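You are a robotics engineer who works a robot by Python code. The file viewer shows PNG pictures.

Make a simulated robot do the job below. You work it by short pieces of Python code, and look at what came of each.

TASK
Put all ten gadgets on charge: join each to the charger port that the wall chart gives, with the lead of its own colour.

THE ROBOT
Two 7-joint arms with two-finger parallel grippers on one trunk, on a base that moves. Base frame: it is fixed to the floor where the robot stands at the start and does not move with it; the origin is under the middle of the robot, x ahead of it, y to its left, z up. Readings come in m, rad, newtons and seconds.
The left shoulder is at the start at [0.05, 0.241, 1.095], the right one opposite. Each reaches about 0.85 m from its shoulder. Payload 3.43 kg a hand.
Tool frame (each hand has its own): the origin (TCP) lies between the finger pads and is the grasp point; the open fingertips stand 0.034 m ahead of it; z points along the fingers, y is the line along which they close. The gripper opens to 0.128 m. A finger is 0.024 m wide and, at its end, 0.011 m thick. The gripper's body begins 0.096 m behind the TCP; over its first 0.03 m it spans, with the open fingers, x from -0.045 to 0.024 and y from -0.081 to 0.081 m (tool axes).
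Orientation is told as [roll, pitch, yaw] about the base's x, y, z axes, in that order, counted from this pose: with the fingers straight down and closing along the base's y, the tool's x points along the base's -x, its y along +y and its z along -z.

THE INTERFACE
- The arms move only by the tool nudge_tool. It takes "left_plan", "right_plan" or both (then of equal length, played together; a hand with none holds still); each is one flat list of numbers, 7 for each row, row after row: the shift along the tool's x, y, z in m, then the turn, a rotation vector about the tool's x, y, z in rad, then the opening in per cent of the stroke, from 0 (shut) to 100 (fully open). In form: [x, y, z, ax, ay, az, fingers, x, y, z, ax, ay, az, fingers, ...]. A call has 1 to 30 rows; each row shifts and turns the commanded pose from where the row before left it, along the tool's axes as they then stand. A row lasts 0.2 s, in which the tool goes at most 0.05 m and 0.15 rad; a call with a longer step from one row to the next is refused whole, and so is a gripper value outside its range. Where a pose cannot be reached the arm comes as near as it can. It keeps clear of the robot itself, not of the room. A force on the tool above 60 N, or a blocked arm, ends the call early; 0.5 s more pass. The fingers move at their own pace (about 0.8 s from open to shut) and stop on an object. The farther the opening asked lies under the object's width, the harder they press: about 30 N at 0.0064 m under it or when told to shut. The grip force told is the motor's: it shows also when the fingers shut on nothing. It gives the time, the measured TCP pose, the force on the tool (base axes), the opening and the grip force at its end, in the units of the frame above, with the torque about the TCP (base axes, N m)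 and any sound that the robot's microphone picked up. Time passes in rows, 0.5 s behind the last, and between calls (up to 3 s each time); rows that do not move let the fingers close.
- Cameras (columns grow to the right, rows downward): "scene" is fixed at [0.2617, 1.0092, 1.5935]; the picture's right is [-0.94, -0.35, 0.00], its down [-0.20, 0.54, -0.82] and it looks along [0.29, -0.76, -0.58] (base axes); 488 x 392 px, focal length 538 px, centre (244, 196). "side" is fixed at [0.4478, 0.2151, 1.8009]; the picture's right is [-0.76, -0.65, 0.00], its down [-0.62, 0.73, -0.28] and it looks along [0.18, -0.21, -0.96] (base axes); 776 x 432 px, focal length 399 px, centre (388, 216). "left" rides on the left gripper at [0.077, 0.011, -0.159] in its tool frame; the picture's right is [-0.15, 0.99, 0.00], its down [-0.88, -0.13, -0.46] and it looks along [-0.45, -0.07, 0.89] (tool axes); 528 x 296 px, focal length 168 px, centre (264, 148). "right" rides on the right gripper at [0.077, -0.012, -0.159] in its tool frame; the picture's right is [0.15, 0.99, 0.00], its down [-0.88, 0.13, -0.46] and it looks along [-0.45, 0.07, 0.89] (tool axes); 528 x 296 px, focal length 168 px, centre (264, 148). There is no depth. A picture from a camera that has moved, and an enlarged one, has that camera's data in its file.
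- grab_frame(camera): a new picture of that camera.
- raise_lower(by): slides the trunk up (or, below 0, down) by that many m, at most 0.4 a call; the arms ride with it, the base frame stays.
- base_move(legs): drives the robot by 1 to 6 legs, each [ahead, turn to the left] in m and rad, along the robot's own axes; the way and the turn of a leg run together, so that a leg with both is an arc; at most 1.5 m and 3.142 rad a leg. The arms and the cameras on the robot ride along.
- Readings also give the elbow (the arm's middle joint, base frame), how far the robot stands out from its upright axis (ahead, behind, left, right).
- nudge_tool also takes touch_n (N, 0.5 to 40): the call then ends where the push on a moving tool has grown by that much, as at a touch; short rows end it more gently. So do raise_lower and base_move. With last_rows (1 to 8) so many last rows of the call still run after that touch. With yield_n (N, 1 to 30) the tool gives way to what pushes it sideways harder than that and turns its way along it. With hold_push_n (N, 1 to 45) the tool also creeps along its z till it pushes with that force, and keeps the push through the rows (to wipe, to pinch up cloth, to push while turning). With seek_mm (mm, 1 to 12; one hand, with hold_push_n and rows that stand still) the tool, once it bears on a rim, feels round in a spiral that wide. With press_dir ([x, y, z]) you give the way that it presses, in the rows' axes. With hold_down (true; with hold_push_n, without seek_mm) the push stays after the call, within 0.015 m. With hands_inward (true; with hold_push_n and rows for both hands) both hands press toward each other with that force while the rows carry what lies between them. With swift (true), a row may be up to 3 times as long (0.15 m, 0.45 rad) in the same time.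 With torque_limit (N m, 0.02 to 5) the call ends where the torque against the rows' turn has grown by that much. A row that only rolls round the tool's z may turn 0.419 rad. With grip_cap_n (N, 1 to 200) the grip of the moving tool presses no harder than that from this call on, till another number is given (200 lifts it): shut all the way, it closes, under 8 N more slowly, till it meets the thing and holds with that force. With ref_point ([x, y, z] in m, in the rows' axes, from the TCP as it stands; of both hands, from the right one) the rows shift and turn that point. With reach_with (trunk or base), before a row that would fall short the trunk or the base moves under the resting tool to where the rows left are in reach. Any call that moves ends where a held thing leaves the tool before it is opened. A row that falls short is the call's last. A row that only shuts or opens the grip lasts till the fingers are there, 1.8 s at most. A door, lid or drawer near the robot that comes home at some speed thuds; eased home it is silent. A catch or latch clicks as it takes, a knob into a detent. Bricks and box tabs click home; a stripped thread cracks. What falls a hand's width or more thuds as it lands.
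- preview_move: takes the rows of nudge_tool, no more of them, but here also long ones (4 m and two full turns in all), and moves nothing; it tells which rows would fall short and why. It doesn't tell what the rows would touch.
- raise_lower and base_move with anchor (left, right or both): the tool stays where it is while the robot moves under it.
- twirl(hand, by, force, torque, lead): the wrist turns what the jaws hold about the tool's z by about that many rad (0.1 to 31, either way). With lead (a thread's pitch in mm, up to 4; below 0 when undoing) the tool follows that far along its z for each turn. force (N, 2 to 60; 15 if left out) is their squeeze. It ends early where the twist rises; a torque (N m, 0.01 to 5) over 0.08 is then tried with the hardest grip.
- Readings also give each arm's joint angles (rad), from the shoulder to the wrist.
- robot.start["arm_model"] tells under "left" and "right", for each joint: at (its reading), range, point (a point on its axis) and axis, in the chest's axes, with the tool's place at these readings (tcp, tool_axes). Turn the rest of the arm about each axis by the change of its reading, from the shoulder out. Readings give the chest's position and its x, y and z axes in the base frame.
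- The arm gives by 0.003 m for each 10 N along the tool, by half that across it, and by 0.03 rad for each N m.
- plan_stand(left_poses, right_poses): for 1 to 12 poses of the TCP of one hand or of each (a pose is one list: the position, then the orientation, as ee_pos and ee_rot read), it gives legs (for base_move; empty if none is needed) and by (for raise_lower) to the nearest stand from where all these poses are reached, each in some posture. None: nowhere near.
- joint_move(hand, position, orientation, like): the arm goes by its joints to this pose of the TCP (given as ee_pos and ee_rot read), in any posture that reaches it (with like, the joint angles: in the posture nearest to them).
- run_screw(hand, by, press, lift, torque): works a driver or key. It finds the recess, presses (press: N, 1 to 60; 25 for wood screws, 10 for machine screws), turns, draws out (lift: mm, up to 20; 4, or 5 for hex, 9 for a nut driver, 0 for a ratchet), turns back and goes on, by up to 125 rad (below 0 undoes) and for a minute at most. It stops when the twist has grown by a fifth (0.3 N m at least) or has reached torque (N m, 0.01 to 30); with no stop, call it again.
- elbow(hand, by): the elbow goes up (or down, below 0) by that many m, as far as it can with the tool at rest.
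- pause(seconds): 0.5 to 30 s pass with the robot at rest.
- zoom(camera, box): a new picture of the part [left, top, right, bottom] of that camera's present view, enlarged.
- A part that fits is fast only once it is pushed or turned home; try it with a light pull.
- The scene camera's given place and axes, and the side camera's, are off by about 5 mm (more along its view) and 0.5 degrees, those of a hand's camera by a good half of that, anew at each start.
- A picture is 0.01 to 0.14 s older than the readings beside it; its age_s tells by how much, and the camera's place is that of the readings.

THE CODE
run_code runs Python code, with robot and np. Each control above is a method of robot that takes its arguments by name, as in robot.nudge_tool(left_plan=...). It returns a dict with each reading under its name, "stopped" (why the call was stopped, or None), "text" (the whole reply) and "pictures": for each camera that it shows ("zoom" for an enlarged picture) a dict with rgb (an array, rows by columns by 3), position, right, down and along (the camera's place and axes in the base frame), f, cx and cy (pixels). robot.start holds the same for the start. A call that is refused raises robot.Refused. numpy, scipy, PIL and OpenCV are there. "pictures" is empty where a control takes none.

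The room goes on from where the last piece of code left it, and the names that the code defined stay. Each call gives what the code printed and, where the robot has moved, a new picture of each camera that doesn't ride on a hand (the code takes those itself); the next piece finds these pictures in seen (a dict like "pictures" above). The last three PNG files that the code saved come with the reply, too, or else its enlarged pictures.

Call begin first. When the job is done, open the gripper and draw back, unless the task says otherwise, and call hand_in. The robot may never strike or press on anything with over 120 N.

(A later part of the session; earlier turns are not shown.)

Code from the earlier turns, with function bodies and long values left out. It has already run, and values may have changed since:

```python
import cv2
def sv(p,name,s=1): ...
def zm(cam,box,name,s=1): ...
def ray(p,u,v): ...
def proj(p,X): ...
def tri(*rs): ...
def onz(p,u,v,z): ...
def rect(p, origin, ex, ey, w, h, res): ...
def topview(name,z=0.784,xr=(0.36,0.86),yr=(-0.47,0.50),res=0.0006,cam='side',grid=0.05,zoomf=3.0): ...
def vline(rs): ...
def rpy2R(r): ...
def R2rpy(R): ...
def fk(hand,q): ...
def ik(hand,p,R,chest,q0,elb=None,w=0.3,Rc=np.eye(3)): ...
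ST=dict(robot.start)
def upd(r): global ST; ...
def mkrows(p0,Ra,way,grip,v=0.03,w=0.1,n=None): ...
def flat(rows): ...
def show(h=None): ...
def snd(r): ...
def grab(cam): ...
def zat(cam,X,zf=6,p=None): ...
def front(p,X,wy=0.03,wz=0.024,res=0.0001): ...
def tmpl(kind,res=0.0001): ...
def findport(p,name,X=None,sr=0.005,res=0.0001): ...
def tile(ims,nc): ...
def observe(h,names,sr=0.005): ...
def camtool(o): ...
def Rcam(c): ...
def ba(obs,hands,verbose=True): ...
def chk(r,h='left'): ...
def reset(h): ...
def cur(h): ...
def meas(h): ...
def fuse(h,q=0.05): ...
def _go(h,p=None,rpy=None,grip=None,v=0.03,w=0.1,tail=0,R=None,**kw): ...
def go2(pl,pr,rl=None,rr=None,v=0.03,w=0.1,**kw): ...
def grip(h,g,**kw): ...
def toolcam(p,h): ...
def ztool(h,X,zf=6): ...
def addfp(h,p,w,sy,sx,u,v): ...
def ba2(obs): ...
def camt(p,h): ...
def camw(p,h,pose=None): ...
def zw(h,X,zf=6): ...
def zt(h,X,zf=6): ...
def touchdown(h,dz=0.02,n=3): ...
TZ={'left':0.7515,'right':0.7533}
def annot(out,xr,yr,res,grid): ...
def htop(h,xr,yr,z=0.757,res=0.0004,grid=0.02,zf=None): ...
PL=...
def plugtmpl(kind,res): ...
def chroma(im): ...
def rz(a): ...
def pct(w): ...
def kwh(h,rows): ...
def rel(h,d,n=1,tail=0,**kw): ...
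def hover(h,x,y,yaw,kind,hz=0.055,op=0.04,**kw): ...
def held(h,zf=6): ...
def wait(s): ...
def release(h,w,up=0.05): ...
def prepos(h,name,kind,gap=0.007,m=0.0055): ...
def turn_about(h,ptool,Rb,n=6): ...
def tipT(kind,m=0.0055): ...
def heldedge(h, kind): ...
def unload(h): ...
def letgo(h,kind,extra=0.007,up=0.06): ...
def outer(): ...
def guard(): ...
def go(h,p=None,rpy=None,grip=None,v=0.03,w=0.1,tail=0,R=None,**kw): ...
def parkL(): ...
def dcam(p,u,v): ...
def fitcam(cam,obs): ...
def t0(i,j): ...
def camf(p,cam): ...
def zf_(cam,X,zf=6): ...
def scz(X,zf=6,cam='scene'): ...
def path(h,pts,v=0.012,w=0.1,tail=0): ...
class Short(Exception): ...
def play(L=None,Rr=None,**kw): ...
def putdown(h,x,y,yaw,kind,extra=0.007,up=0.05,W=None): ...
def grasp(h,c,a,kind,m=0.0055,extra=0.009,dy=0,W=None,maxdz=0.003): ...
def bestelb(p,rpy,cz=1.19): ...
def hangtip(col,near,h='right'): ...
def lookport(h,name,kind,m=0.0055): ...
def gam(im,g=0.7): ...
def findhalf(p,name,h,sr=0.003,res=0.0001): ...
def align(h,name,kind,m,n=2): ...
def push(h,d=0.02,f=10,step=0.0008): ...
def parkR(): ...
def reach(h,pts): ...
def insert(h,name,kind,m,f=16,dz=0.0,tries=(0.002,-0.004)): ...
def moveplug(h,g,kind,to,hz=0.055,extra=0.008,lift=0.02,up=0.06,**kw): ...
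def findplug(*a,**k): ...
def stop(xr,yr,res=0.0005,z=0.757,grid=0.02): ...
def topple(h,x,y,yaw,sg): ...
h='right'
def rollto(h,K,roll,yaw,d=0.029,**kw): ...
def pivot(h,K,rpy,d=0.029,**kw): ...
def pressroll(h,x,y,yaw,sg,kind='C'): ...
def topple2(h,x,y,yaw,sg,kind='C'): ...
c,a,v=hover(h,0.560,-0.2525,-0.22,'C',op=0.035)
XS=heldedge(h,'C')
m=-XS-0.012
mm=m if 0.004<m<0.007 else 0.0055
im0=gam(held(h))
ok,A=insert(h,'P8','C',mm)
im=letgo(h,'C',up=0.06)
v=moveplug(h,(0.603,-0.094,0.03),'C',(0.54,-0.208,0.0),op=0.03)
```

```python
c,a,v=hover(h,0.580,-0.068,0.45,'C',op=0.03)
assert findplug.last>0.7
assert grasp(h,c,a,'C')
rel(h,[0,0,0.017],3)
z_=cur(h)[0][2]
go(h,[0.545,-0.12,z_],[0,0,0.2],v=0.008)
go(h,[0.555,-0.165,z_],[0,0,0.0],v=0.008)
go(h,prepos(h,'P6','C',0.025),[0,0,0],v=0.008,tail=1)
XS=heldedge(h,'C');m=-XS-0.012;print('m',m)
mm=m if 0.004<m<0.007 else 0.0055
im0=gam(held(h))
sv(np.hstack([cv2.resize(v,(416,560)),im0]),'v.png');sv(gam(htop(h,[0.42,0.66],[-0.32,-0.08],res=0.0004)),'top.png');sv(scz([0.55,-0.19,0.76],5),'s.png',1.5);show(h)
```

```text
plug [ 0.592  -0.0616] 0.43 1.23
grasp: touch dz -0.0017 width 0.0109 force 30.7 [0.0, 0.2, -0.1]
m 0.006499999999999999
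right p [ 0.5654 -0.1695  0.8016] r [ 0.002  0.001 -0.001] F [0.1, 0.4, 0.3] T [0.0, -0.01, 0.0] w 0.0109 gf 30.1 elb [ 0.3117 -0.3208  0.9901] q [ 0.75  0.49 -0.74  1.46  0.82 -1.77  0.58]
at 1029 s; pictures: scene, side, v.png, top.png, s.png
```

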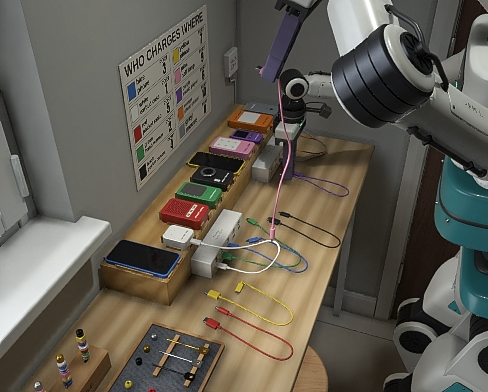

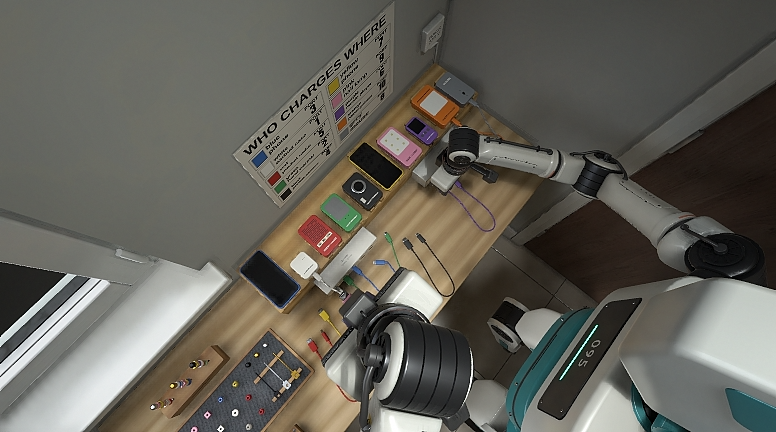

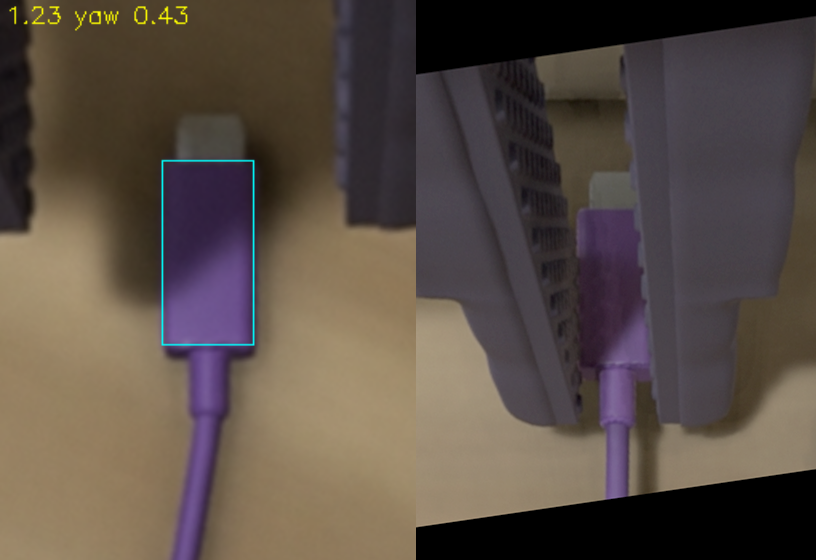

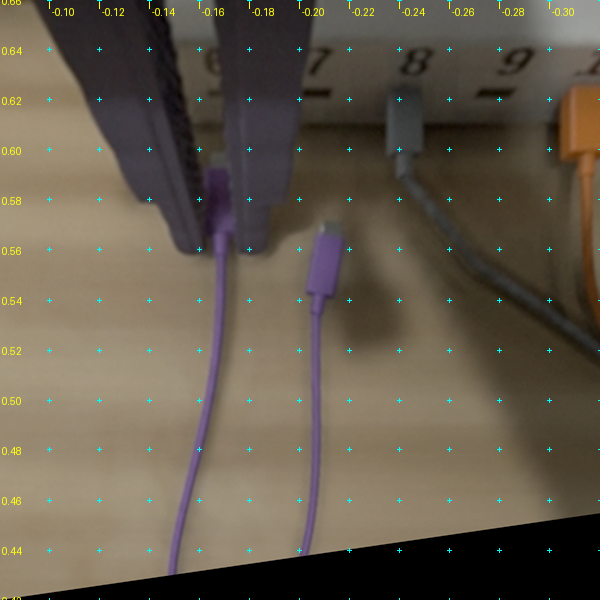

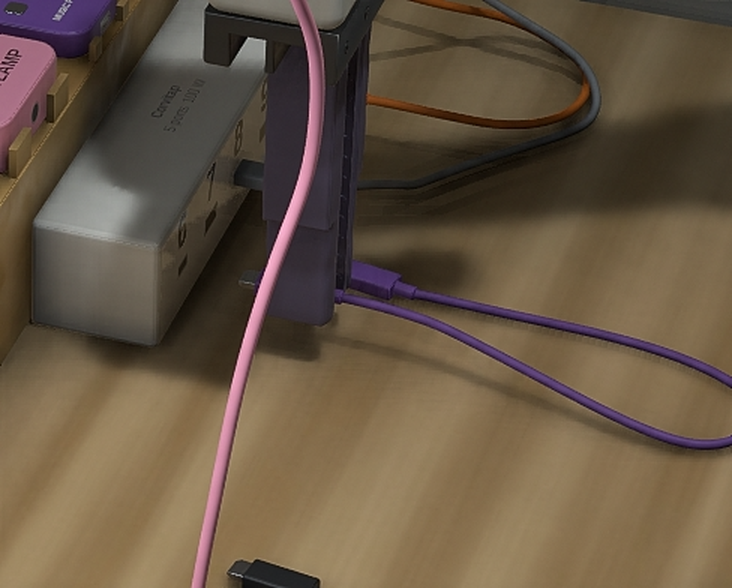

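```python
ok,A=insert(h,'P6','C',mm)
im0=gam(held(h));sv(gam(A),'a.png')
if ok:
    im=letgo(h,'C',up=0.05)
    c,a,v=hover(h,0.555,-0.21,-0.2,'C',op=0.03)
    sv(np.hstack([im0,gam(im),cv2.resize(v,(416,560))]),'v.png')
else: sv(im0,'v.png')
show(h)
```

```text
align dy -0.0005 dz -0.0019 s 0.42
align dy 0.0006 dz -0.0006 s 0.47
align dy 0.0004 dz -0.0011 s 0.47
  est off right [-0.0065 -0.001   0.0007] [-0.0026  0.0182  0.0018]
   heard: snap
push: went [ 0.0131 -0.001   0.0007] F [-13.7, 0.6, 3.4] ['heard: snap'] no stop
unloaded [0.1, 0.9, 0.3] [0.5961, -0.168, 0.8019]
plug [ 0.5622 -0.211 ] 0.14 0.41
right p [ 0.5561 -0.2116  0.8415] r [-0.002 -0.004 -0.198] F [-0.9, -0.6, -0.3] T [0.02, 0.0, -0.01] w 0.0298 gf 0.1 elb [ 0.3017 -0.36    1.013 ] q [ 0.78  0.64 -0.73  1.57  0.94 -1.82  0.78]
at 1043 s; pictures: scene, side, a.png, v.png
```

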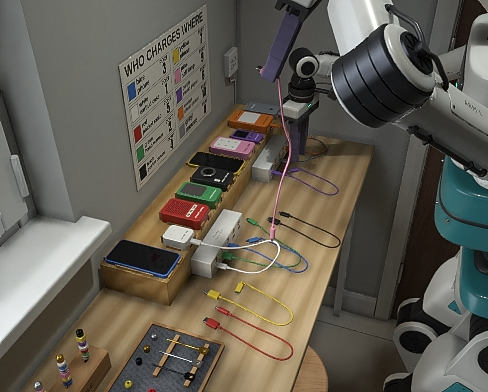

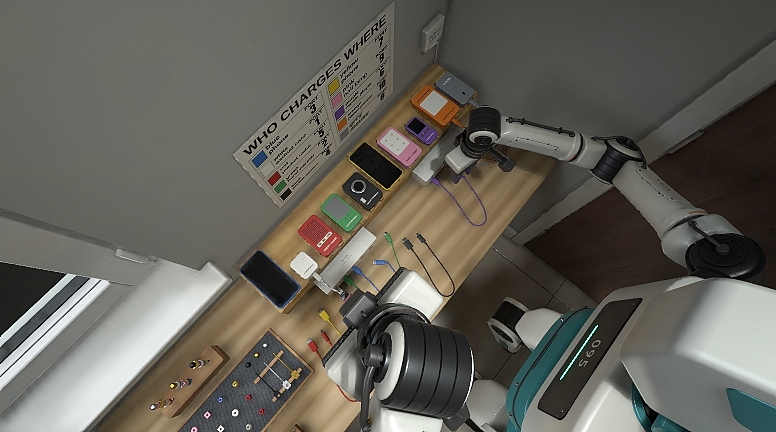

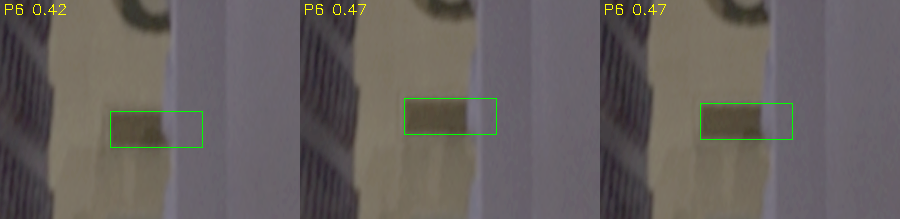

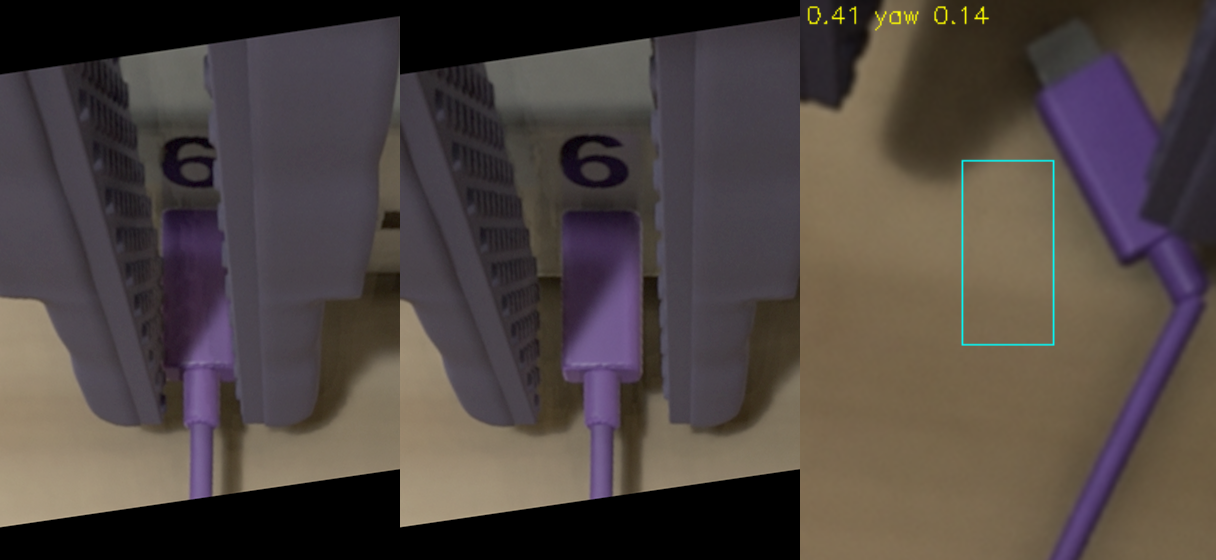

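```python
c,a,v=hover(h,0.564,-0.2245,0.62,'C',op=0.035)
sv(v,'v.png',1.5);sv(gam(htop(h,[0.52,0.63],[-0.29,-0.16],res=0.0002,z=0.770,grid=0.01)),'top.png');show(h)
```

```text
plug [ 0.5758 -0.2178] 0.65 1.22
right p [ 0.5638 -0.2259  0.8392] r [-0.003  0.001  0.617] F [0.5, 0.7, 0.2] T [-0.03, 0.02, 0.0] w 0.0352 gf 0.1 elb [ 0.2979 -0.3265  0.983 ] q [ 0.68  0.5  -0.47  1.52  0.72 -1.94 -0.21]
at 1051 s; pictures: scene, side, v.png, top.png
```

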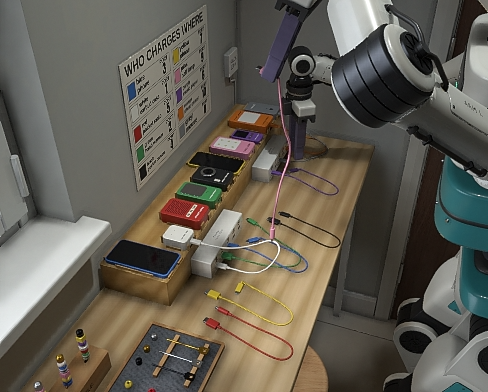

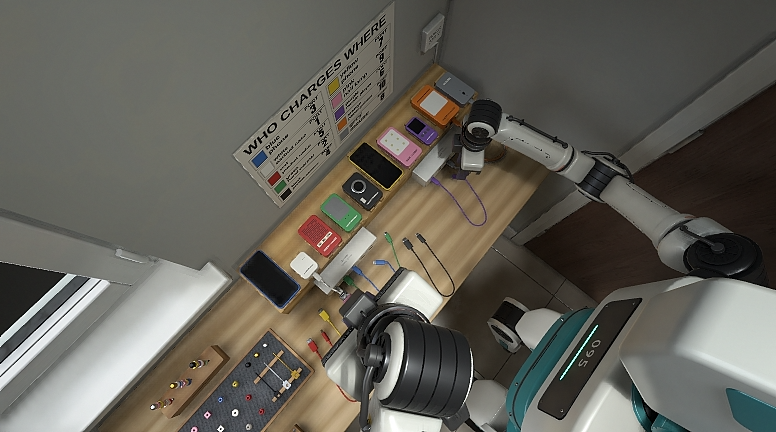

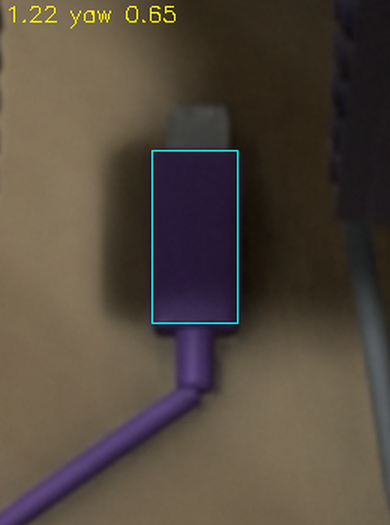

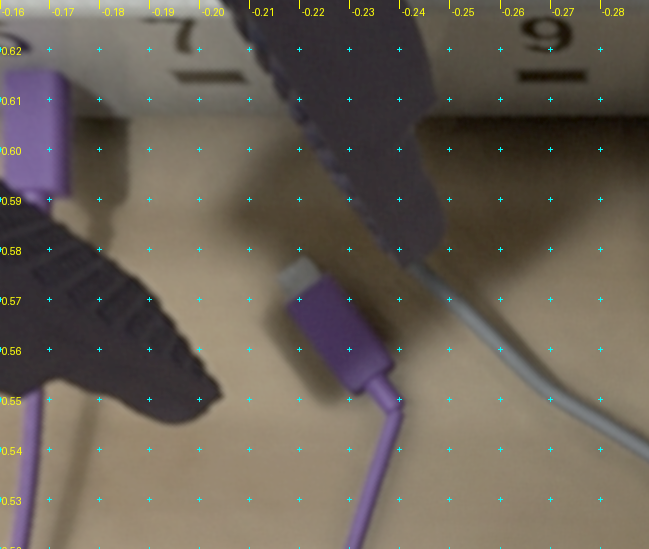

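```python
def slide(h,a0,a1,kind='C'):
    z0=TZ[h]+0.034+PL[kind]['H']
    go(h,[a0[0],a0[1],z0+0.03],[0,0,a0[2]],grip=0,v=0.015,tail=3)
    r=go(h,[a0[0],a0[1],z0+0.004],[0,0,a0[2]],v=0.004,touch_n=3)
    assert not r['stopped']
    r=rel(h,[0,0,-0.009],12,touch_n=2);print('touch',ST[h+'_ee_pos'][2]-z0,bool(r['stopped']),ST[h+'_force'])
    if not r['stopped']: return False
    rel(h,[0,0,-0.0006])
    path(h,[([a1[0],a1[1],cur(h)[0][2]],[0,0,a1[2]])],v=0.003,w=0.04,tail=2);print(ST[h+'_force'])
    rel(h,[0,0,0.006],3);rel(h,[0,0,0.043],4);return True
slide(h,(0.5635,-0.227,0.65),(0.543,-0.218,0.2))
c,a,v=hover(h,0.546,-0.217,0.2,'C',op=0.035,sr=0.012,ar=0.5)
sv(v,'v.png',1.5);sv(gam(htop(h,[0.48,0.63],[-0.29,-0.14],res=0.00025)),'top.png');show(h)
```

```text
touch -0.0007000000000000339 True [0.5, -0.1, 0.8]
[1.3, -0.7, 3.0]
plug [ 0.5659 -0.2024] 0.33 0.34
right p [ 0.5462 -0.2191  0.8394] r [-0.001  0.003  0.202] F [-0.4, 0.4, -0.2] T [0.0, -0.03, -0.01] w 0.035 gf 0.0 elb [ 0.2895 -0.3432  0.989 ] q [ 0.68  0.58 -0.56  1.61  0.82 -1.91  0.31]
at 1062 s; pictures: scene, side, v.png, top.png
```

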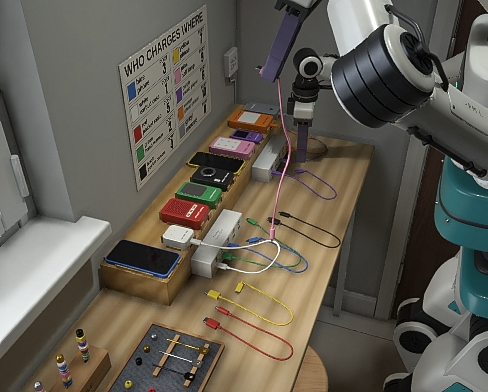

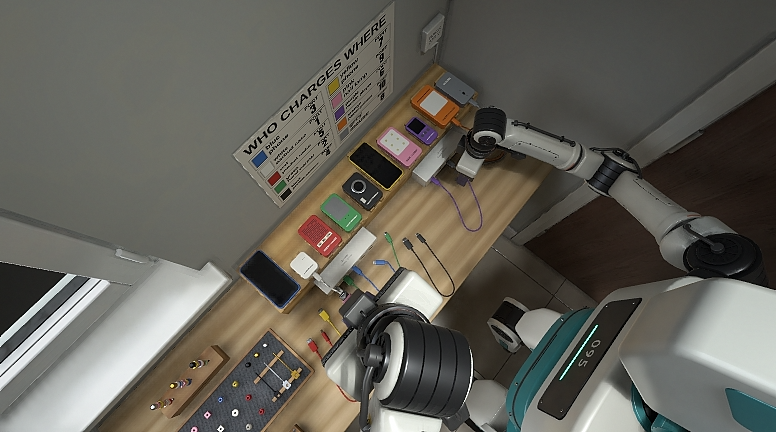

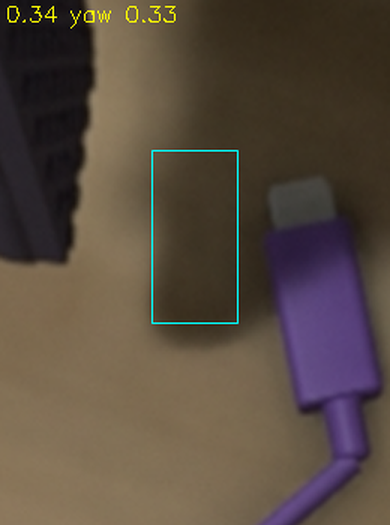

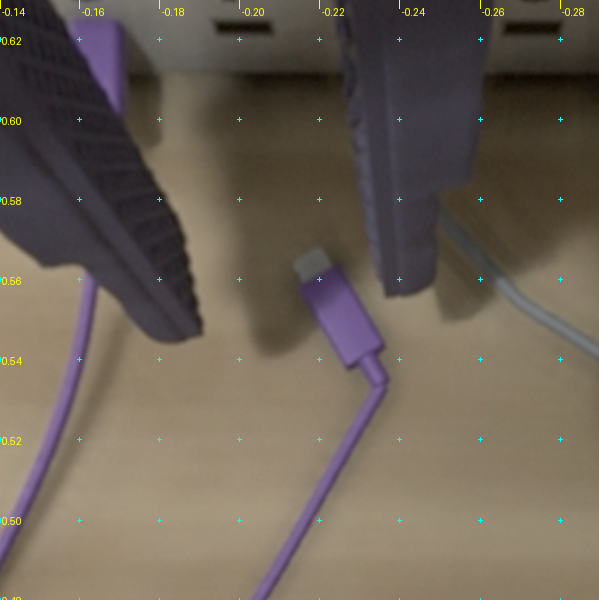

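```python
c,a,v=hover(h,0.551,-0.2255,0.5,'C',op=0.035)
assert findplug.last>0.7
assert grasp(h,c,a,'C',m=0.006,extra=0.008)
rel(h,[0,0,0.04],4)
go(h,[0.57,-0.232,0.865],[0,0,0.15],v=0.012,tail=1)
XS=heldedge(h,'C');m=-XS-0.012;print('m',m)
mm=m if 0.0045<m<0.0075 else 0.006
im0=gam(held(h))
go(h,prepos(h,'purple','C',0.03,mm)+[0,0,0.008],[0,0,0],v=0.012,tail=1)
ok,A=insert(h,'purple','C',mm)
sv(gam(A),'a.png');sv(np.hstack([cv2.resize(v,(416,560)),im0,gam(held(h))]),'v.png');sv(scz([0.60,-0.22,0.80],5),'s.png',1.5);show(h)
```

```text
plug [ 0.5621 -0.2203] 0.54 1.22
grasp: touch dz -0.0007 width 0.0109 force 30.3 [0.4, -0.4, -0.2]
m 0.004899999999999998
align dy 0.0001 dz -0.0029 s 0.20
   heard: snap
push: went [ 0.0132 -0.     -0.0006] F [-3.9, -0.1, 0.7] ['heard: snap'] stopped in row 24 (rig
right p [ 0.652  -0.2366  0.8565] r [0.001 0.016 0.002] F [-3.9, -0.1, 0.7] T [0.0, 0.1, -0.03] w 0.0109 gf 30.0 elb [ 0.3668 -0.2896  1.0441] q [ 1.    0.37 -0.58  0.98  0.7  -1.81  0.22]
at 1085 s; pictures: scene, side, a.png, v.png, s.png
```

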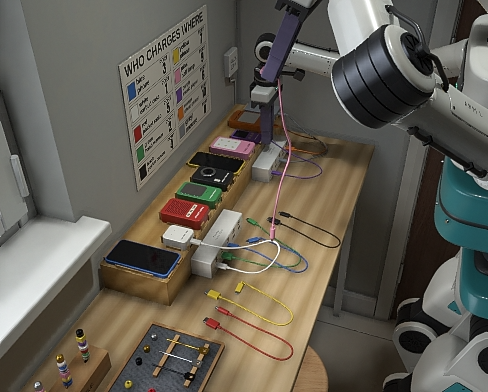

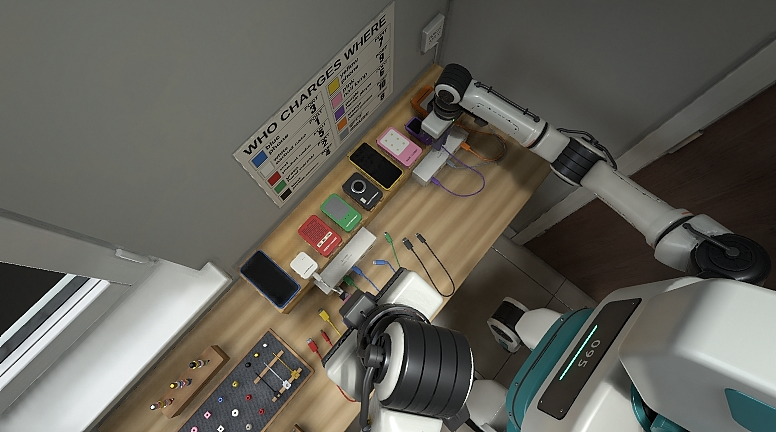

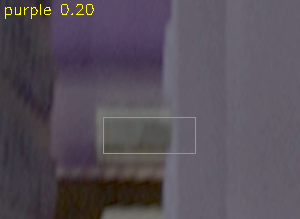

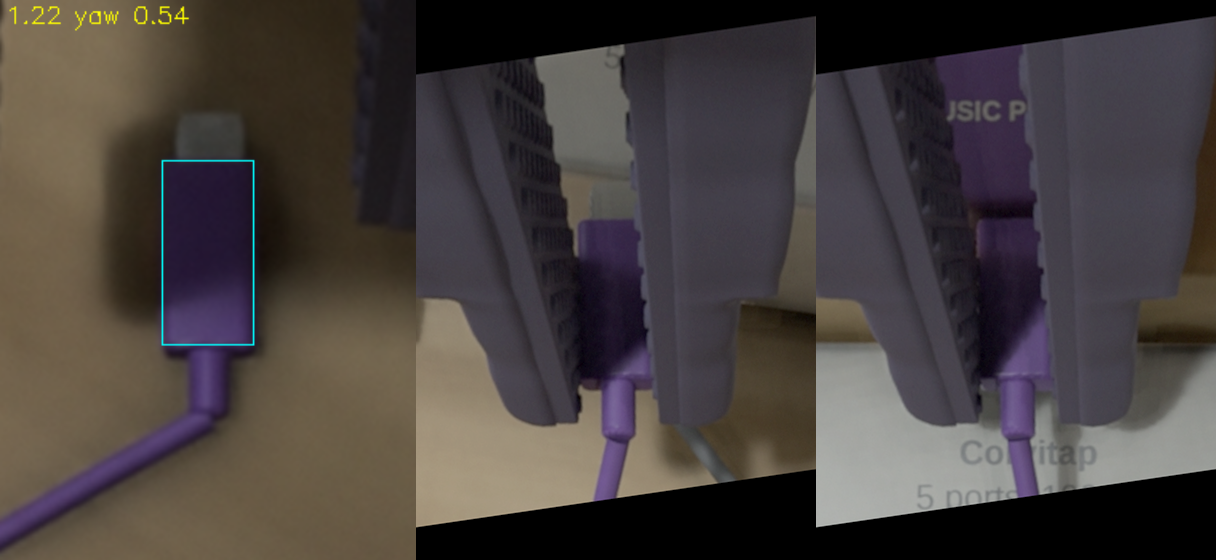

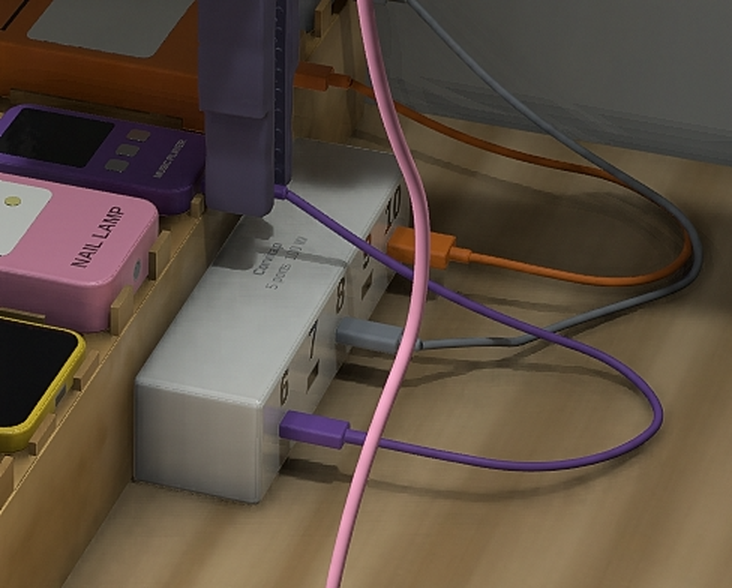

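```python
im=letgo(h,'C',up=0.06);parkR()
sv(gam(im),'v.png');sv(stop([0.37,0.70],[-0.35,0.25],0.0005),'top.png')
for p_,r_ in [([0.67,0.0,1.11],[0,-0.45,0]),([0.67,-0.02,1.11],[-0.2,-0.45,0]),([0.67,-0.04,1.11],[-0.3,-0.45,-0.3]),([0.58,-0.04,1.05],[0,-0.4,0]),([0.54,-0.065,0.785],[0,0,0]),([0.53,-0.07,0.785],[0,0,-0.3]),([0.56,-0.07,0.785],[0,0,0])]:
    print(p_,r_);reach('left',[(p_,r_)])
ps,pd=hangtip('pink',[0.44,0.2,0.9]);sv(np.hstack([cv2.resize(ps['rgb'],(600,480)),cv2.resize(pd['rgb'],(862,480))]),'h.png')
```

```text
unloaded [-2.2, -0.7, -0.1] [0.6515, -0.2365, 0.8562]
[0.67, 0.0, 1.11] [0, -0.45, 0]
every row is in reach
[0.67, -0.02, 1.11] [-0.2, -0.45, 0]
every row is in reach
[0.67, -0.04, 1.11] [-0.3, -0.45, -0.3]
every row is in reach
[0.58, -0.04, 1.05] [0, -0.4, 0]
every row is in reach
[0.54, -0.065, 0.785] [0, 0, 0]
left hand would fall short: row 2 (row 2: the arm would meet the robot's body; short by 0.007 m and 0.0 rad; the last pose is in reach with the trunk moved by -0.1 m; with reach_with the robot looks for a place from which the rows are in reach)
[0.53, -0.07, 0.785] [0, 0, -0.3]
left hand would fall short: row 2 (row 2: the arm would meet the robot's body; short by 0.007 m and 0.0 rad; the last pose is in reach with the trunk moved by -0.1 m; with reach_with the robot looks for a place from which the rows are in reach)
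[0.56, -0.07, 0.785] [0, 0, 0]
left hand would fall short: row 2 (row 2: the arm would meet the robot's body; short by 0.026 m and 0.017 rad; the last pose is in reach with the trunk moved by -0.15 m; with reach_with the robot looks for a place from which the rows are in reach)
at 1089 s; pictures: scene, side, v.png, top.png, h.png
```

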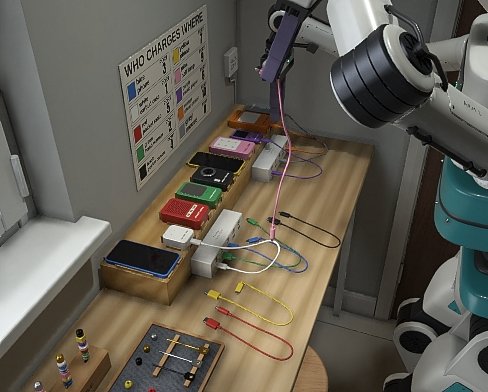

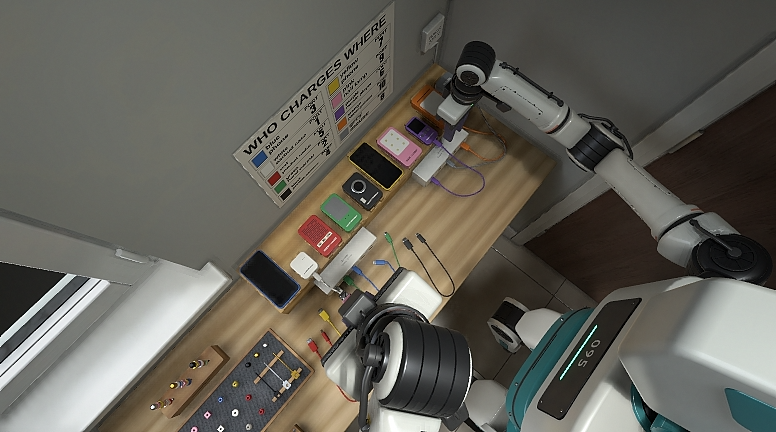

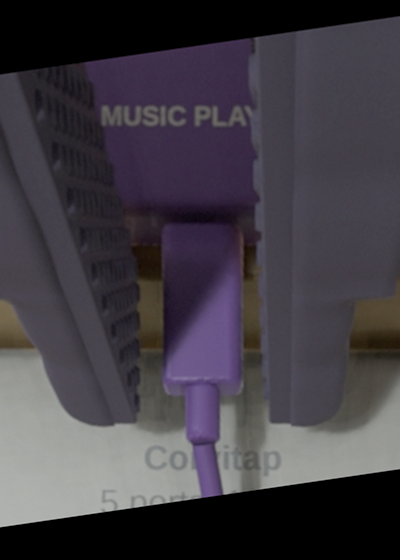

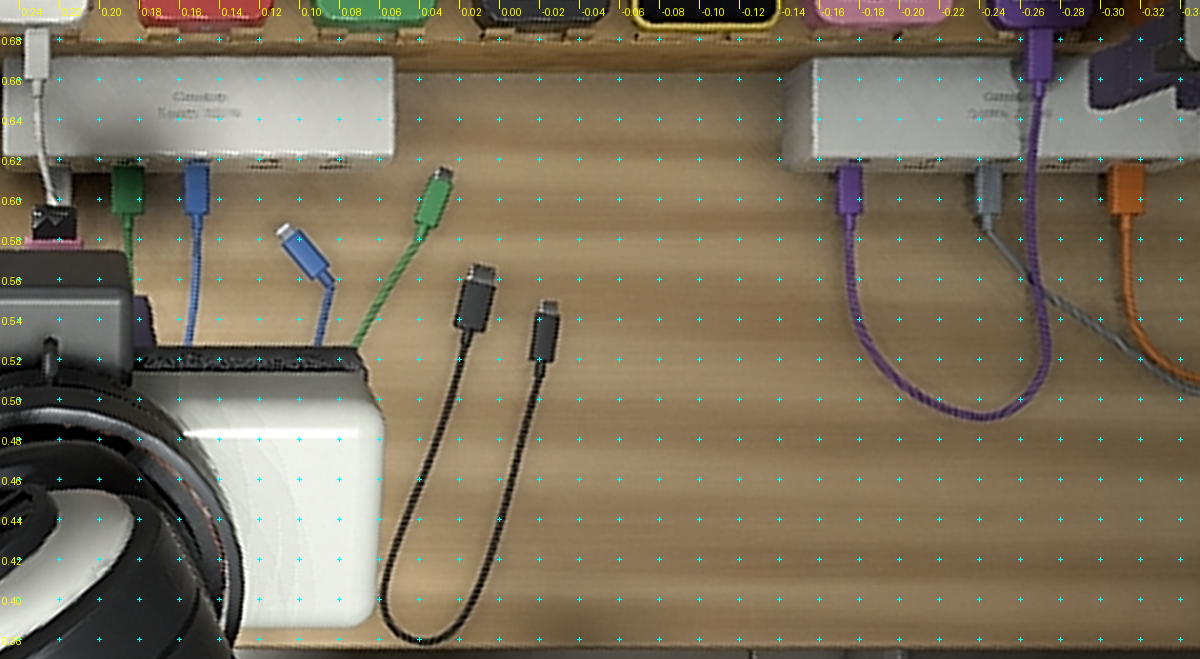

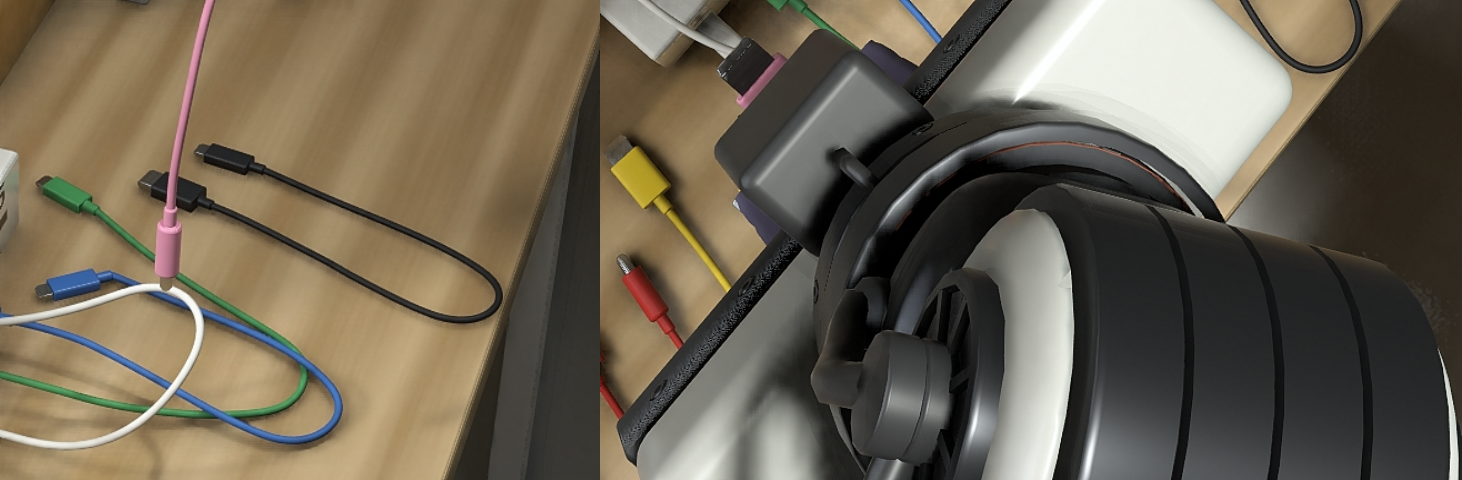

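```python
def can(h,pts):
    p,R=cur(h);t=robot.preview_move(**{h+'_plan':flat(mkrows(p,R,[(q,rpy2R(r)) for q,r in pts],0,v=0.5,w=1))})['text'];return t.startswith('every')
for yaw in(-0.4,0,0.4):
    for x in(0.47,0.50,0.53,0.56):
        print(yaw,x,[y for y in(-0.04,-0.055,-0.07,-0.085,-0.10) if can('left',[([0.55,0.0,1.0],[0,0,0]),([x,y,0.783],[0,0,yaw])])])
print(ST['chest position'])
```

```text
-0.4 0.47 [-0.04, -0.055, -0.07, -0.085]
-0.4 0.5 [-0.04, -0.055, -0.07]
-0.4 0.53 [-0.04, -0.055]
-0.4 0.56 [-0.04]
0 0.47 [-0.04, -0.055, -0.07, -0.085]
0 0.5 [-0.04, -0.055, -0.07]
0 0.53 [-0.04, -0.055]
0 0.56 [-0.04]
0.4 0.47 [-0.04, -0.055, -0.07, -0.085]
0.4 0.5 [-0.04, -0.055, -0.07]
0.4 0.53 [-0.04, -0.055]
0.4 0.56 [-0.04]
[0.0589, 0.054, 1.1862]
at 1089 s; pictures: scene, side
```

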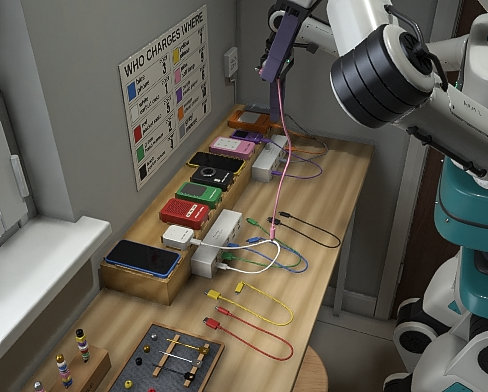

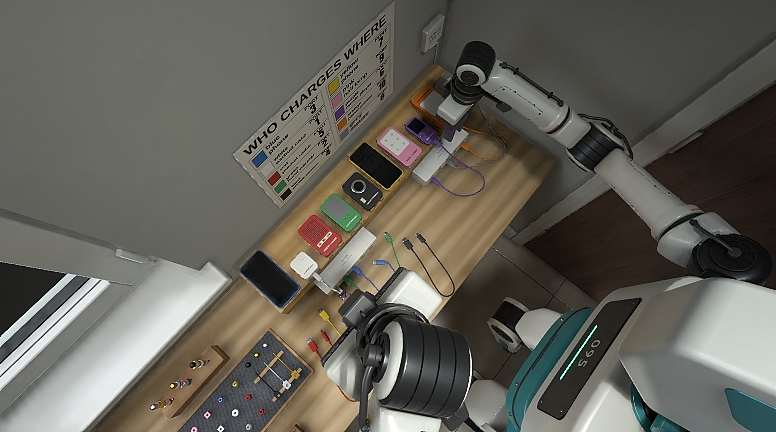

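```python
L='left';pr=[0,-0.45,0]
pts=[([0.56,0.05,1.25],pr),([0.63,-0.02,1.21],pr),([0.66,-0.02,1.16],pr)]
assert reach(L,pts)
path(L,pts,v=0.012,tail=8)
ps,pd=hangtip('pink',[0.61,-0.035,0.80]);sv(ps,'s.png',1.5);sv(pd,'d.png',1);show(L)
```

```text
every row is in reach
left p [ 0.6607 -0.0204  1.1595] r [ 0.006 -0.449 -0.004] F [-0.1, 0.3, 0.8] T [0.0, 0.01, 0.04] w 0.015 gf 29.8 elb [0.3804 0.2127 1.3104] q [ 2.   -0.2  -1.66  0.78  1.62 -1.5   0.97]
at 1097 s; pictures: scene, side, s.png, d.png
```

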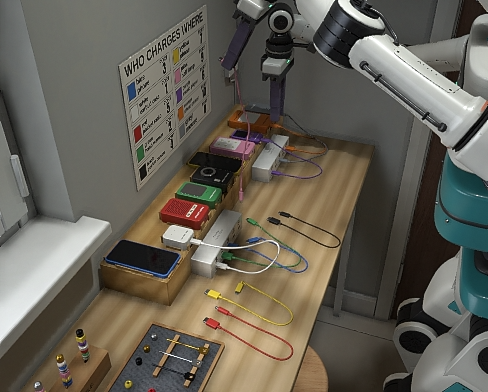

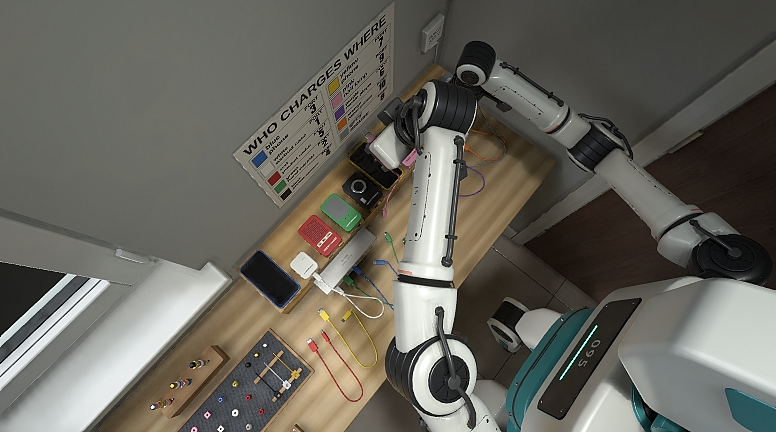

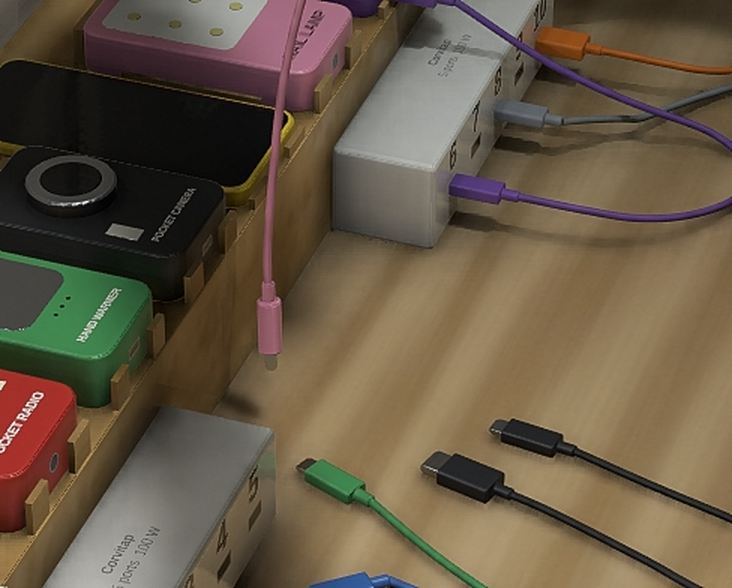

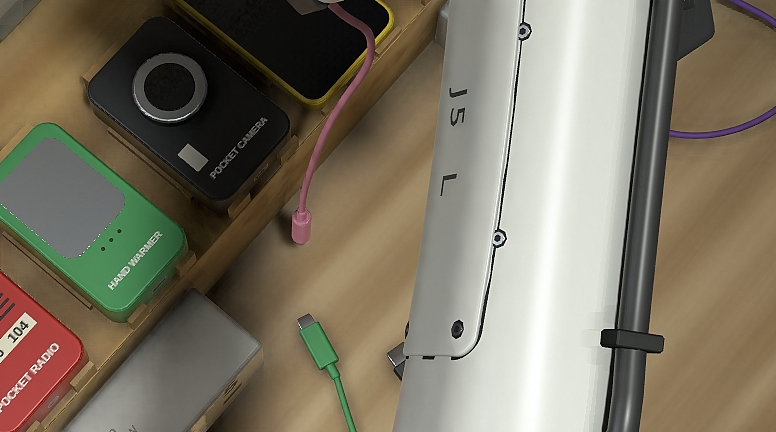

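```python
X,e=tri(ray(ps,272/1.5,369/1.5),ray(pd,301,243));print(X,e)
ims=[]
for i in range(4):
    wait(0.5);ims.append(zf_('scene',[0.61,-0.035,0.80],4)['rgb'][100:300,120:260])
sv(np.hstack(ims),'s.png',2)
ps,pd=hangtip('pink',[0.61,-0.035,0.80]);sv(pd,'d.png',1);sv(ps,'s2.png',1.5)
```

```text
[0.6391 0.001  0.7786] [4.132233542103241e-05, 4.132233542093588e-05]
at 1102 s; pictures: scene, side, s.png, d.png, s2.png
```

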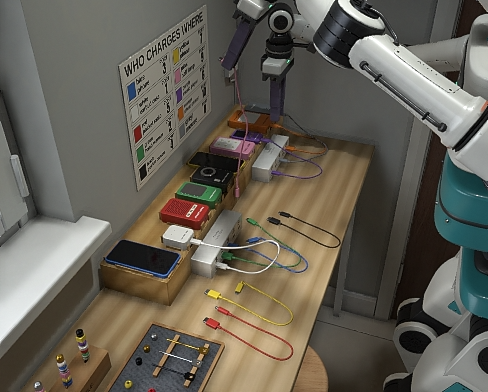

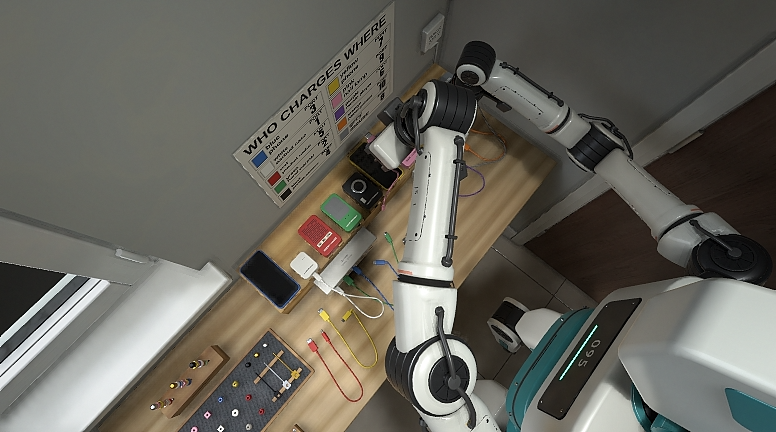

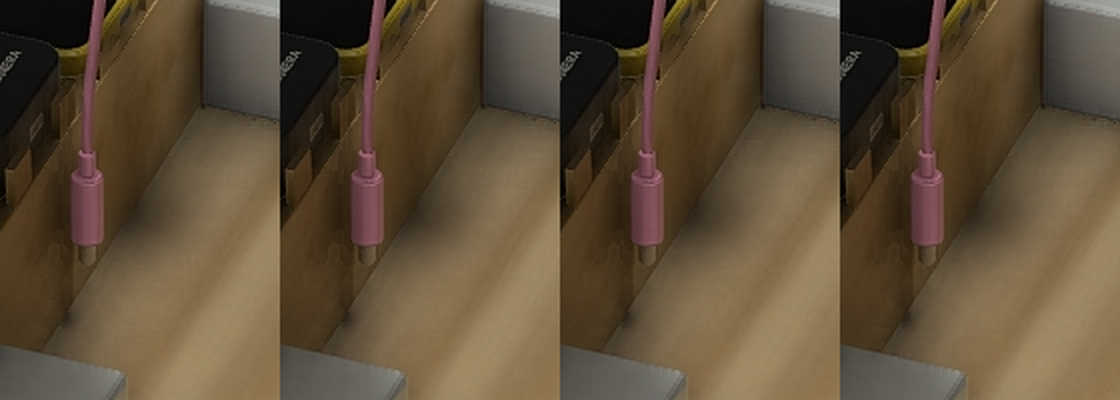

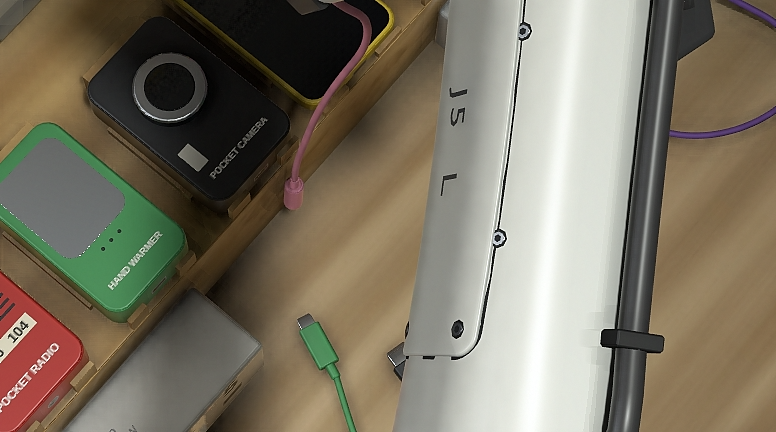

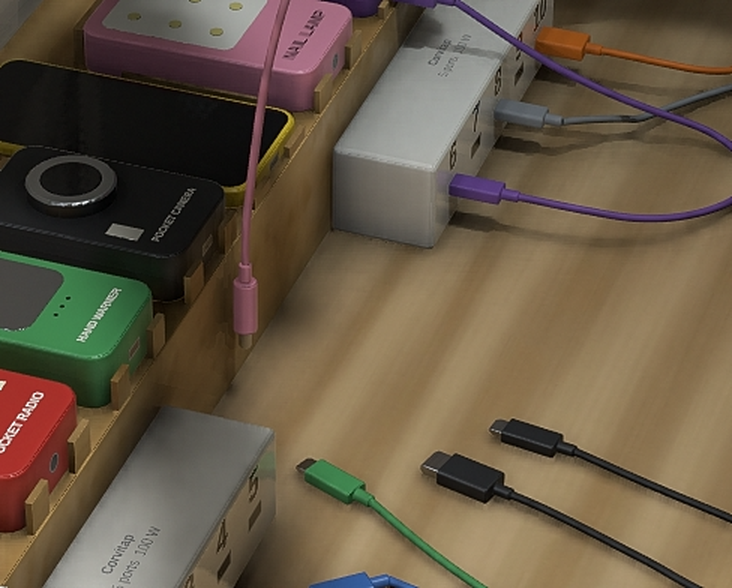

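```python
X,e=tri(ray(ps,246/1.5,349/1.5),ray(pd,292,210));off=X-cur(L)[0];print(X,e,off)
T=np.array([0.638,-0.038,0.751])-off;print(T)
pts=[(T+[0,0,.002],pr),(T+[-.04,0,-.031],pr),(T+[-.083,0,-.046],pr),([0.53,-0.055,1.03],[0,-0.40,0]),([0.505,-0.065,0.94],[0,-0.25,0]),([0.495,-0.07,0.86],[0,-0.08,0]),([0.495,-0.07,0.783],[0,0,0])]
assert reach(L,[(T+[0,0,0.02],pr)]+pts)
go(L,T+[0,0,0.015],pr,v=0.01,tail=10)
path(L,pts[:3],v=0.008,tail=1)
s0=scz([0.58,-0.04,0.79],4)
path(L,pts[3:5],v=0.012,tail=1)
sv(np.hstack([s0,scz([0.54,-0.04,0.79],4)]),'s.png',1.5);show(L)
```

```text
[ 0.6549 -0.0101  0.7773] [0.00012492721920819434, 0.00012492721920833756] [-0.0051  0.0102 -0.3819]
[ 0.6431 -0.0482  1.1329]
every row is in reach
left p [ 0.5062 -0.0657  0.9399] r [ 0.001 -0.247 -0.004] F [-0.4, -0.1, 0.6] T [0.04, 0.03, 0.01] w 0.015 gf 30.3 elb [0.4095 0.2222 1.2396] q [ 1.77 -0.17 -1.84  1.39  1.57 -1.31  1.56]
at 1112 s; pictures: scene, side, s.png
```

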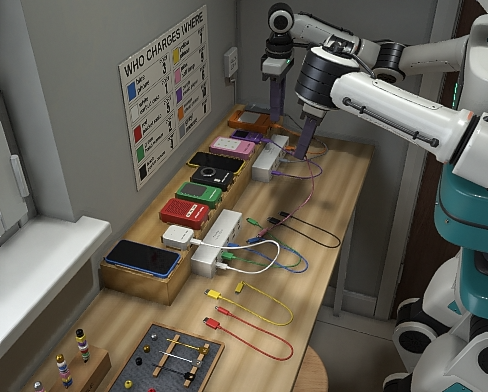

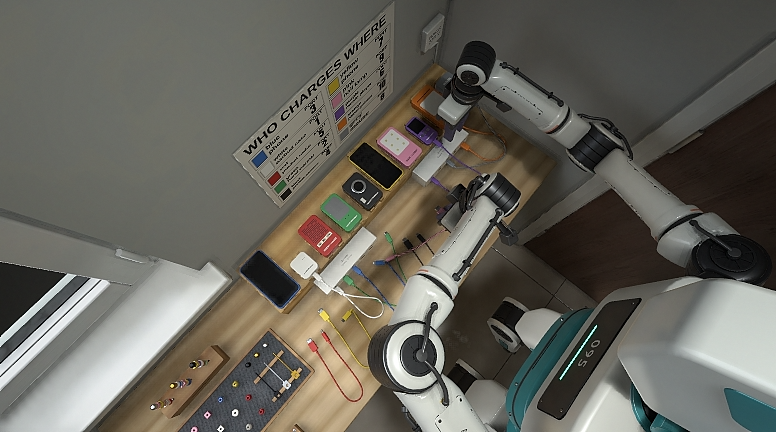

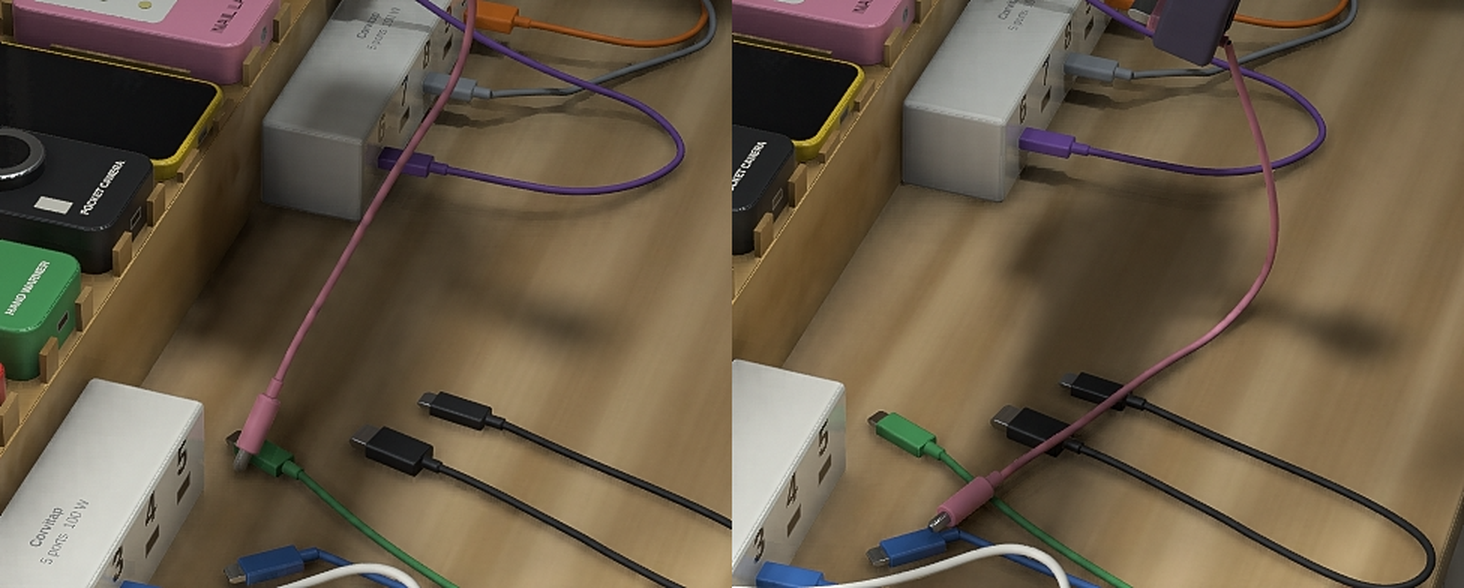

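```python
print(can('right',[([0.55,-0.1,0.93],[0,0,0]),([0.48,-0.078,0.783],[0,0,0])]),can(L,[([0.48,-0.076,0.86],[0,-0.08,0]),([0.48,-0.076,0.782],[0,0,0])]))
path(L,[([0.48,-0.076,0.86],[0,-0.08,0]),([0.48,-0.076,0.815],[0,0,0])],v=0.012,tail=1)
sv(scz([0.52,0.0,0.77],3.5),'s.png',1.7);sv(gam(held(L)),'v.png');show(L)
```

```text
False True
left p [ 0.4802 -0.0766  0.8152] r [ 0.003 -0.003 -0.002] F [0.8, 1.1, 0.5] T [0.0, 0.0, -0.02] w 0.015 gf 29.7 elb [0.4007 0.1969 1.1461] q [ 1.47 -0.26 -1.92  1.1   1.62 -1.24  1.37]
at 1115 s; pictures: scene, side, s.png, v.png
```

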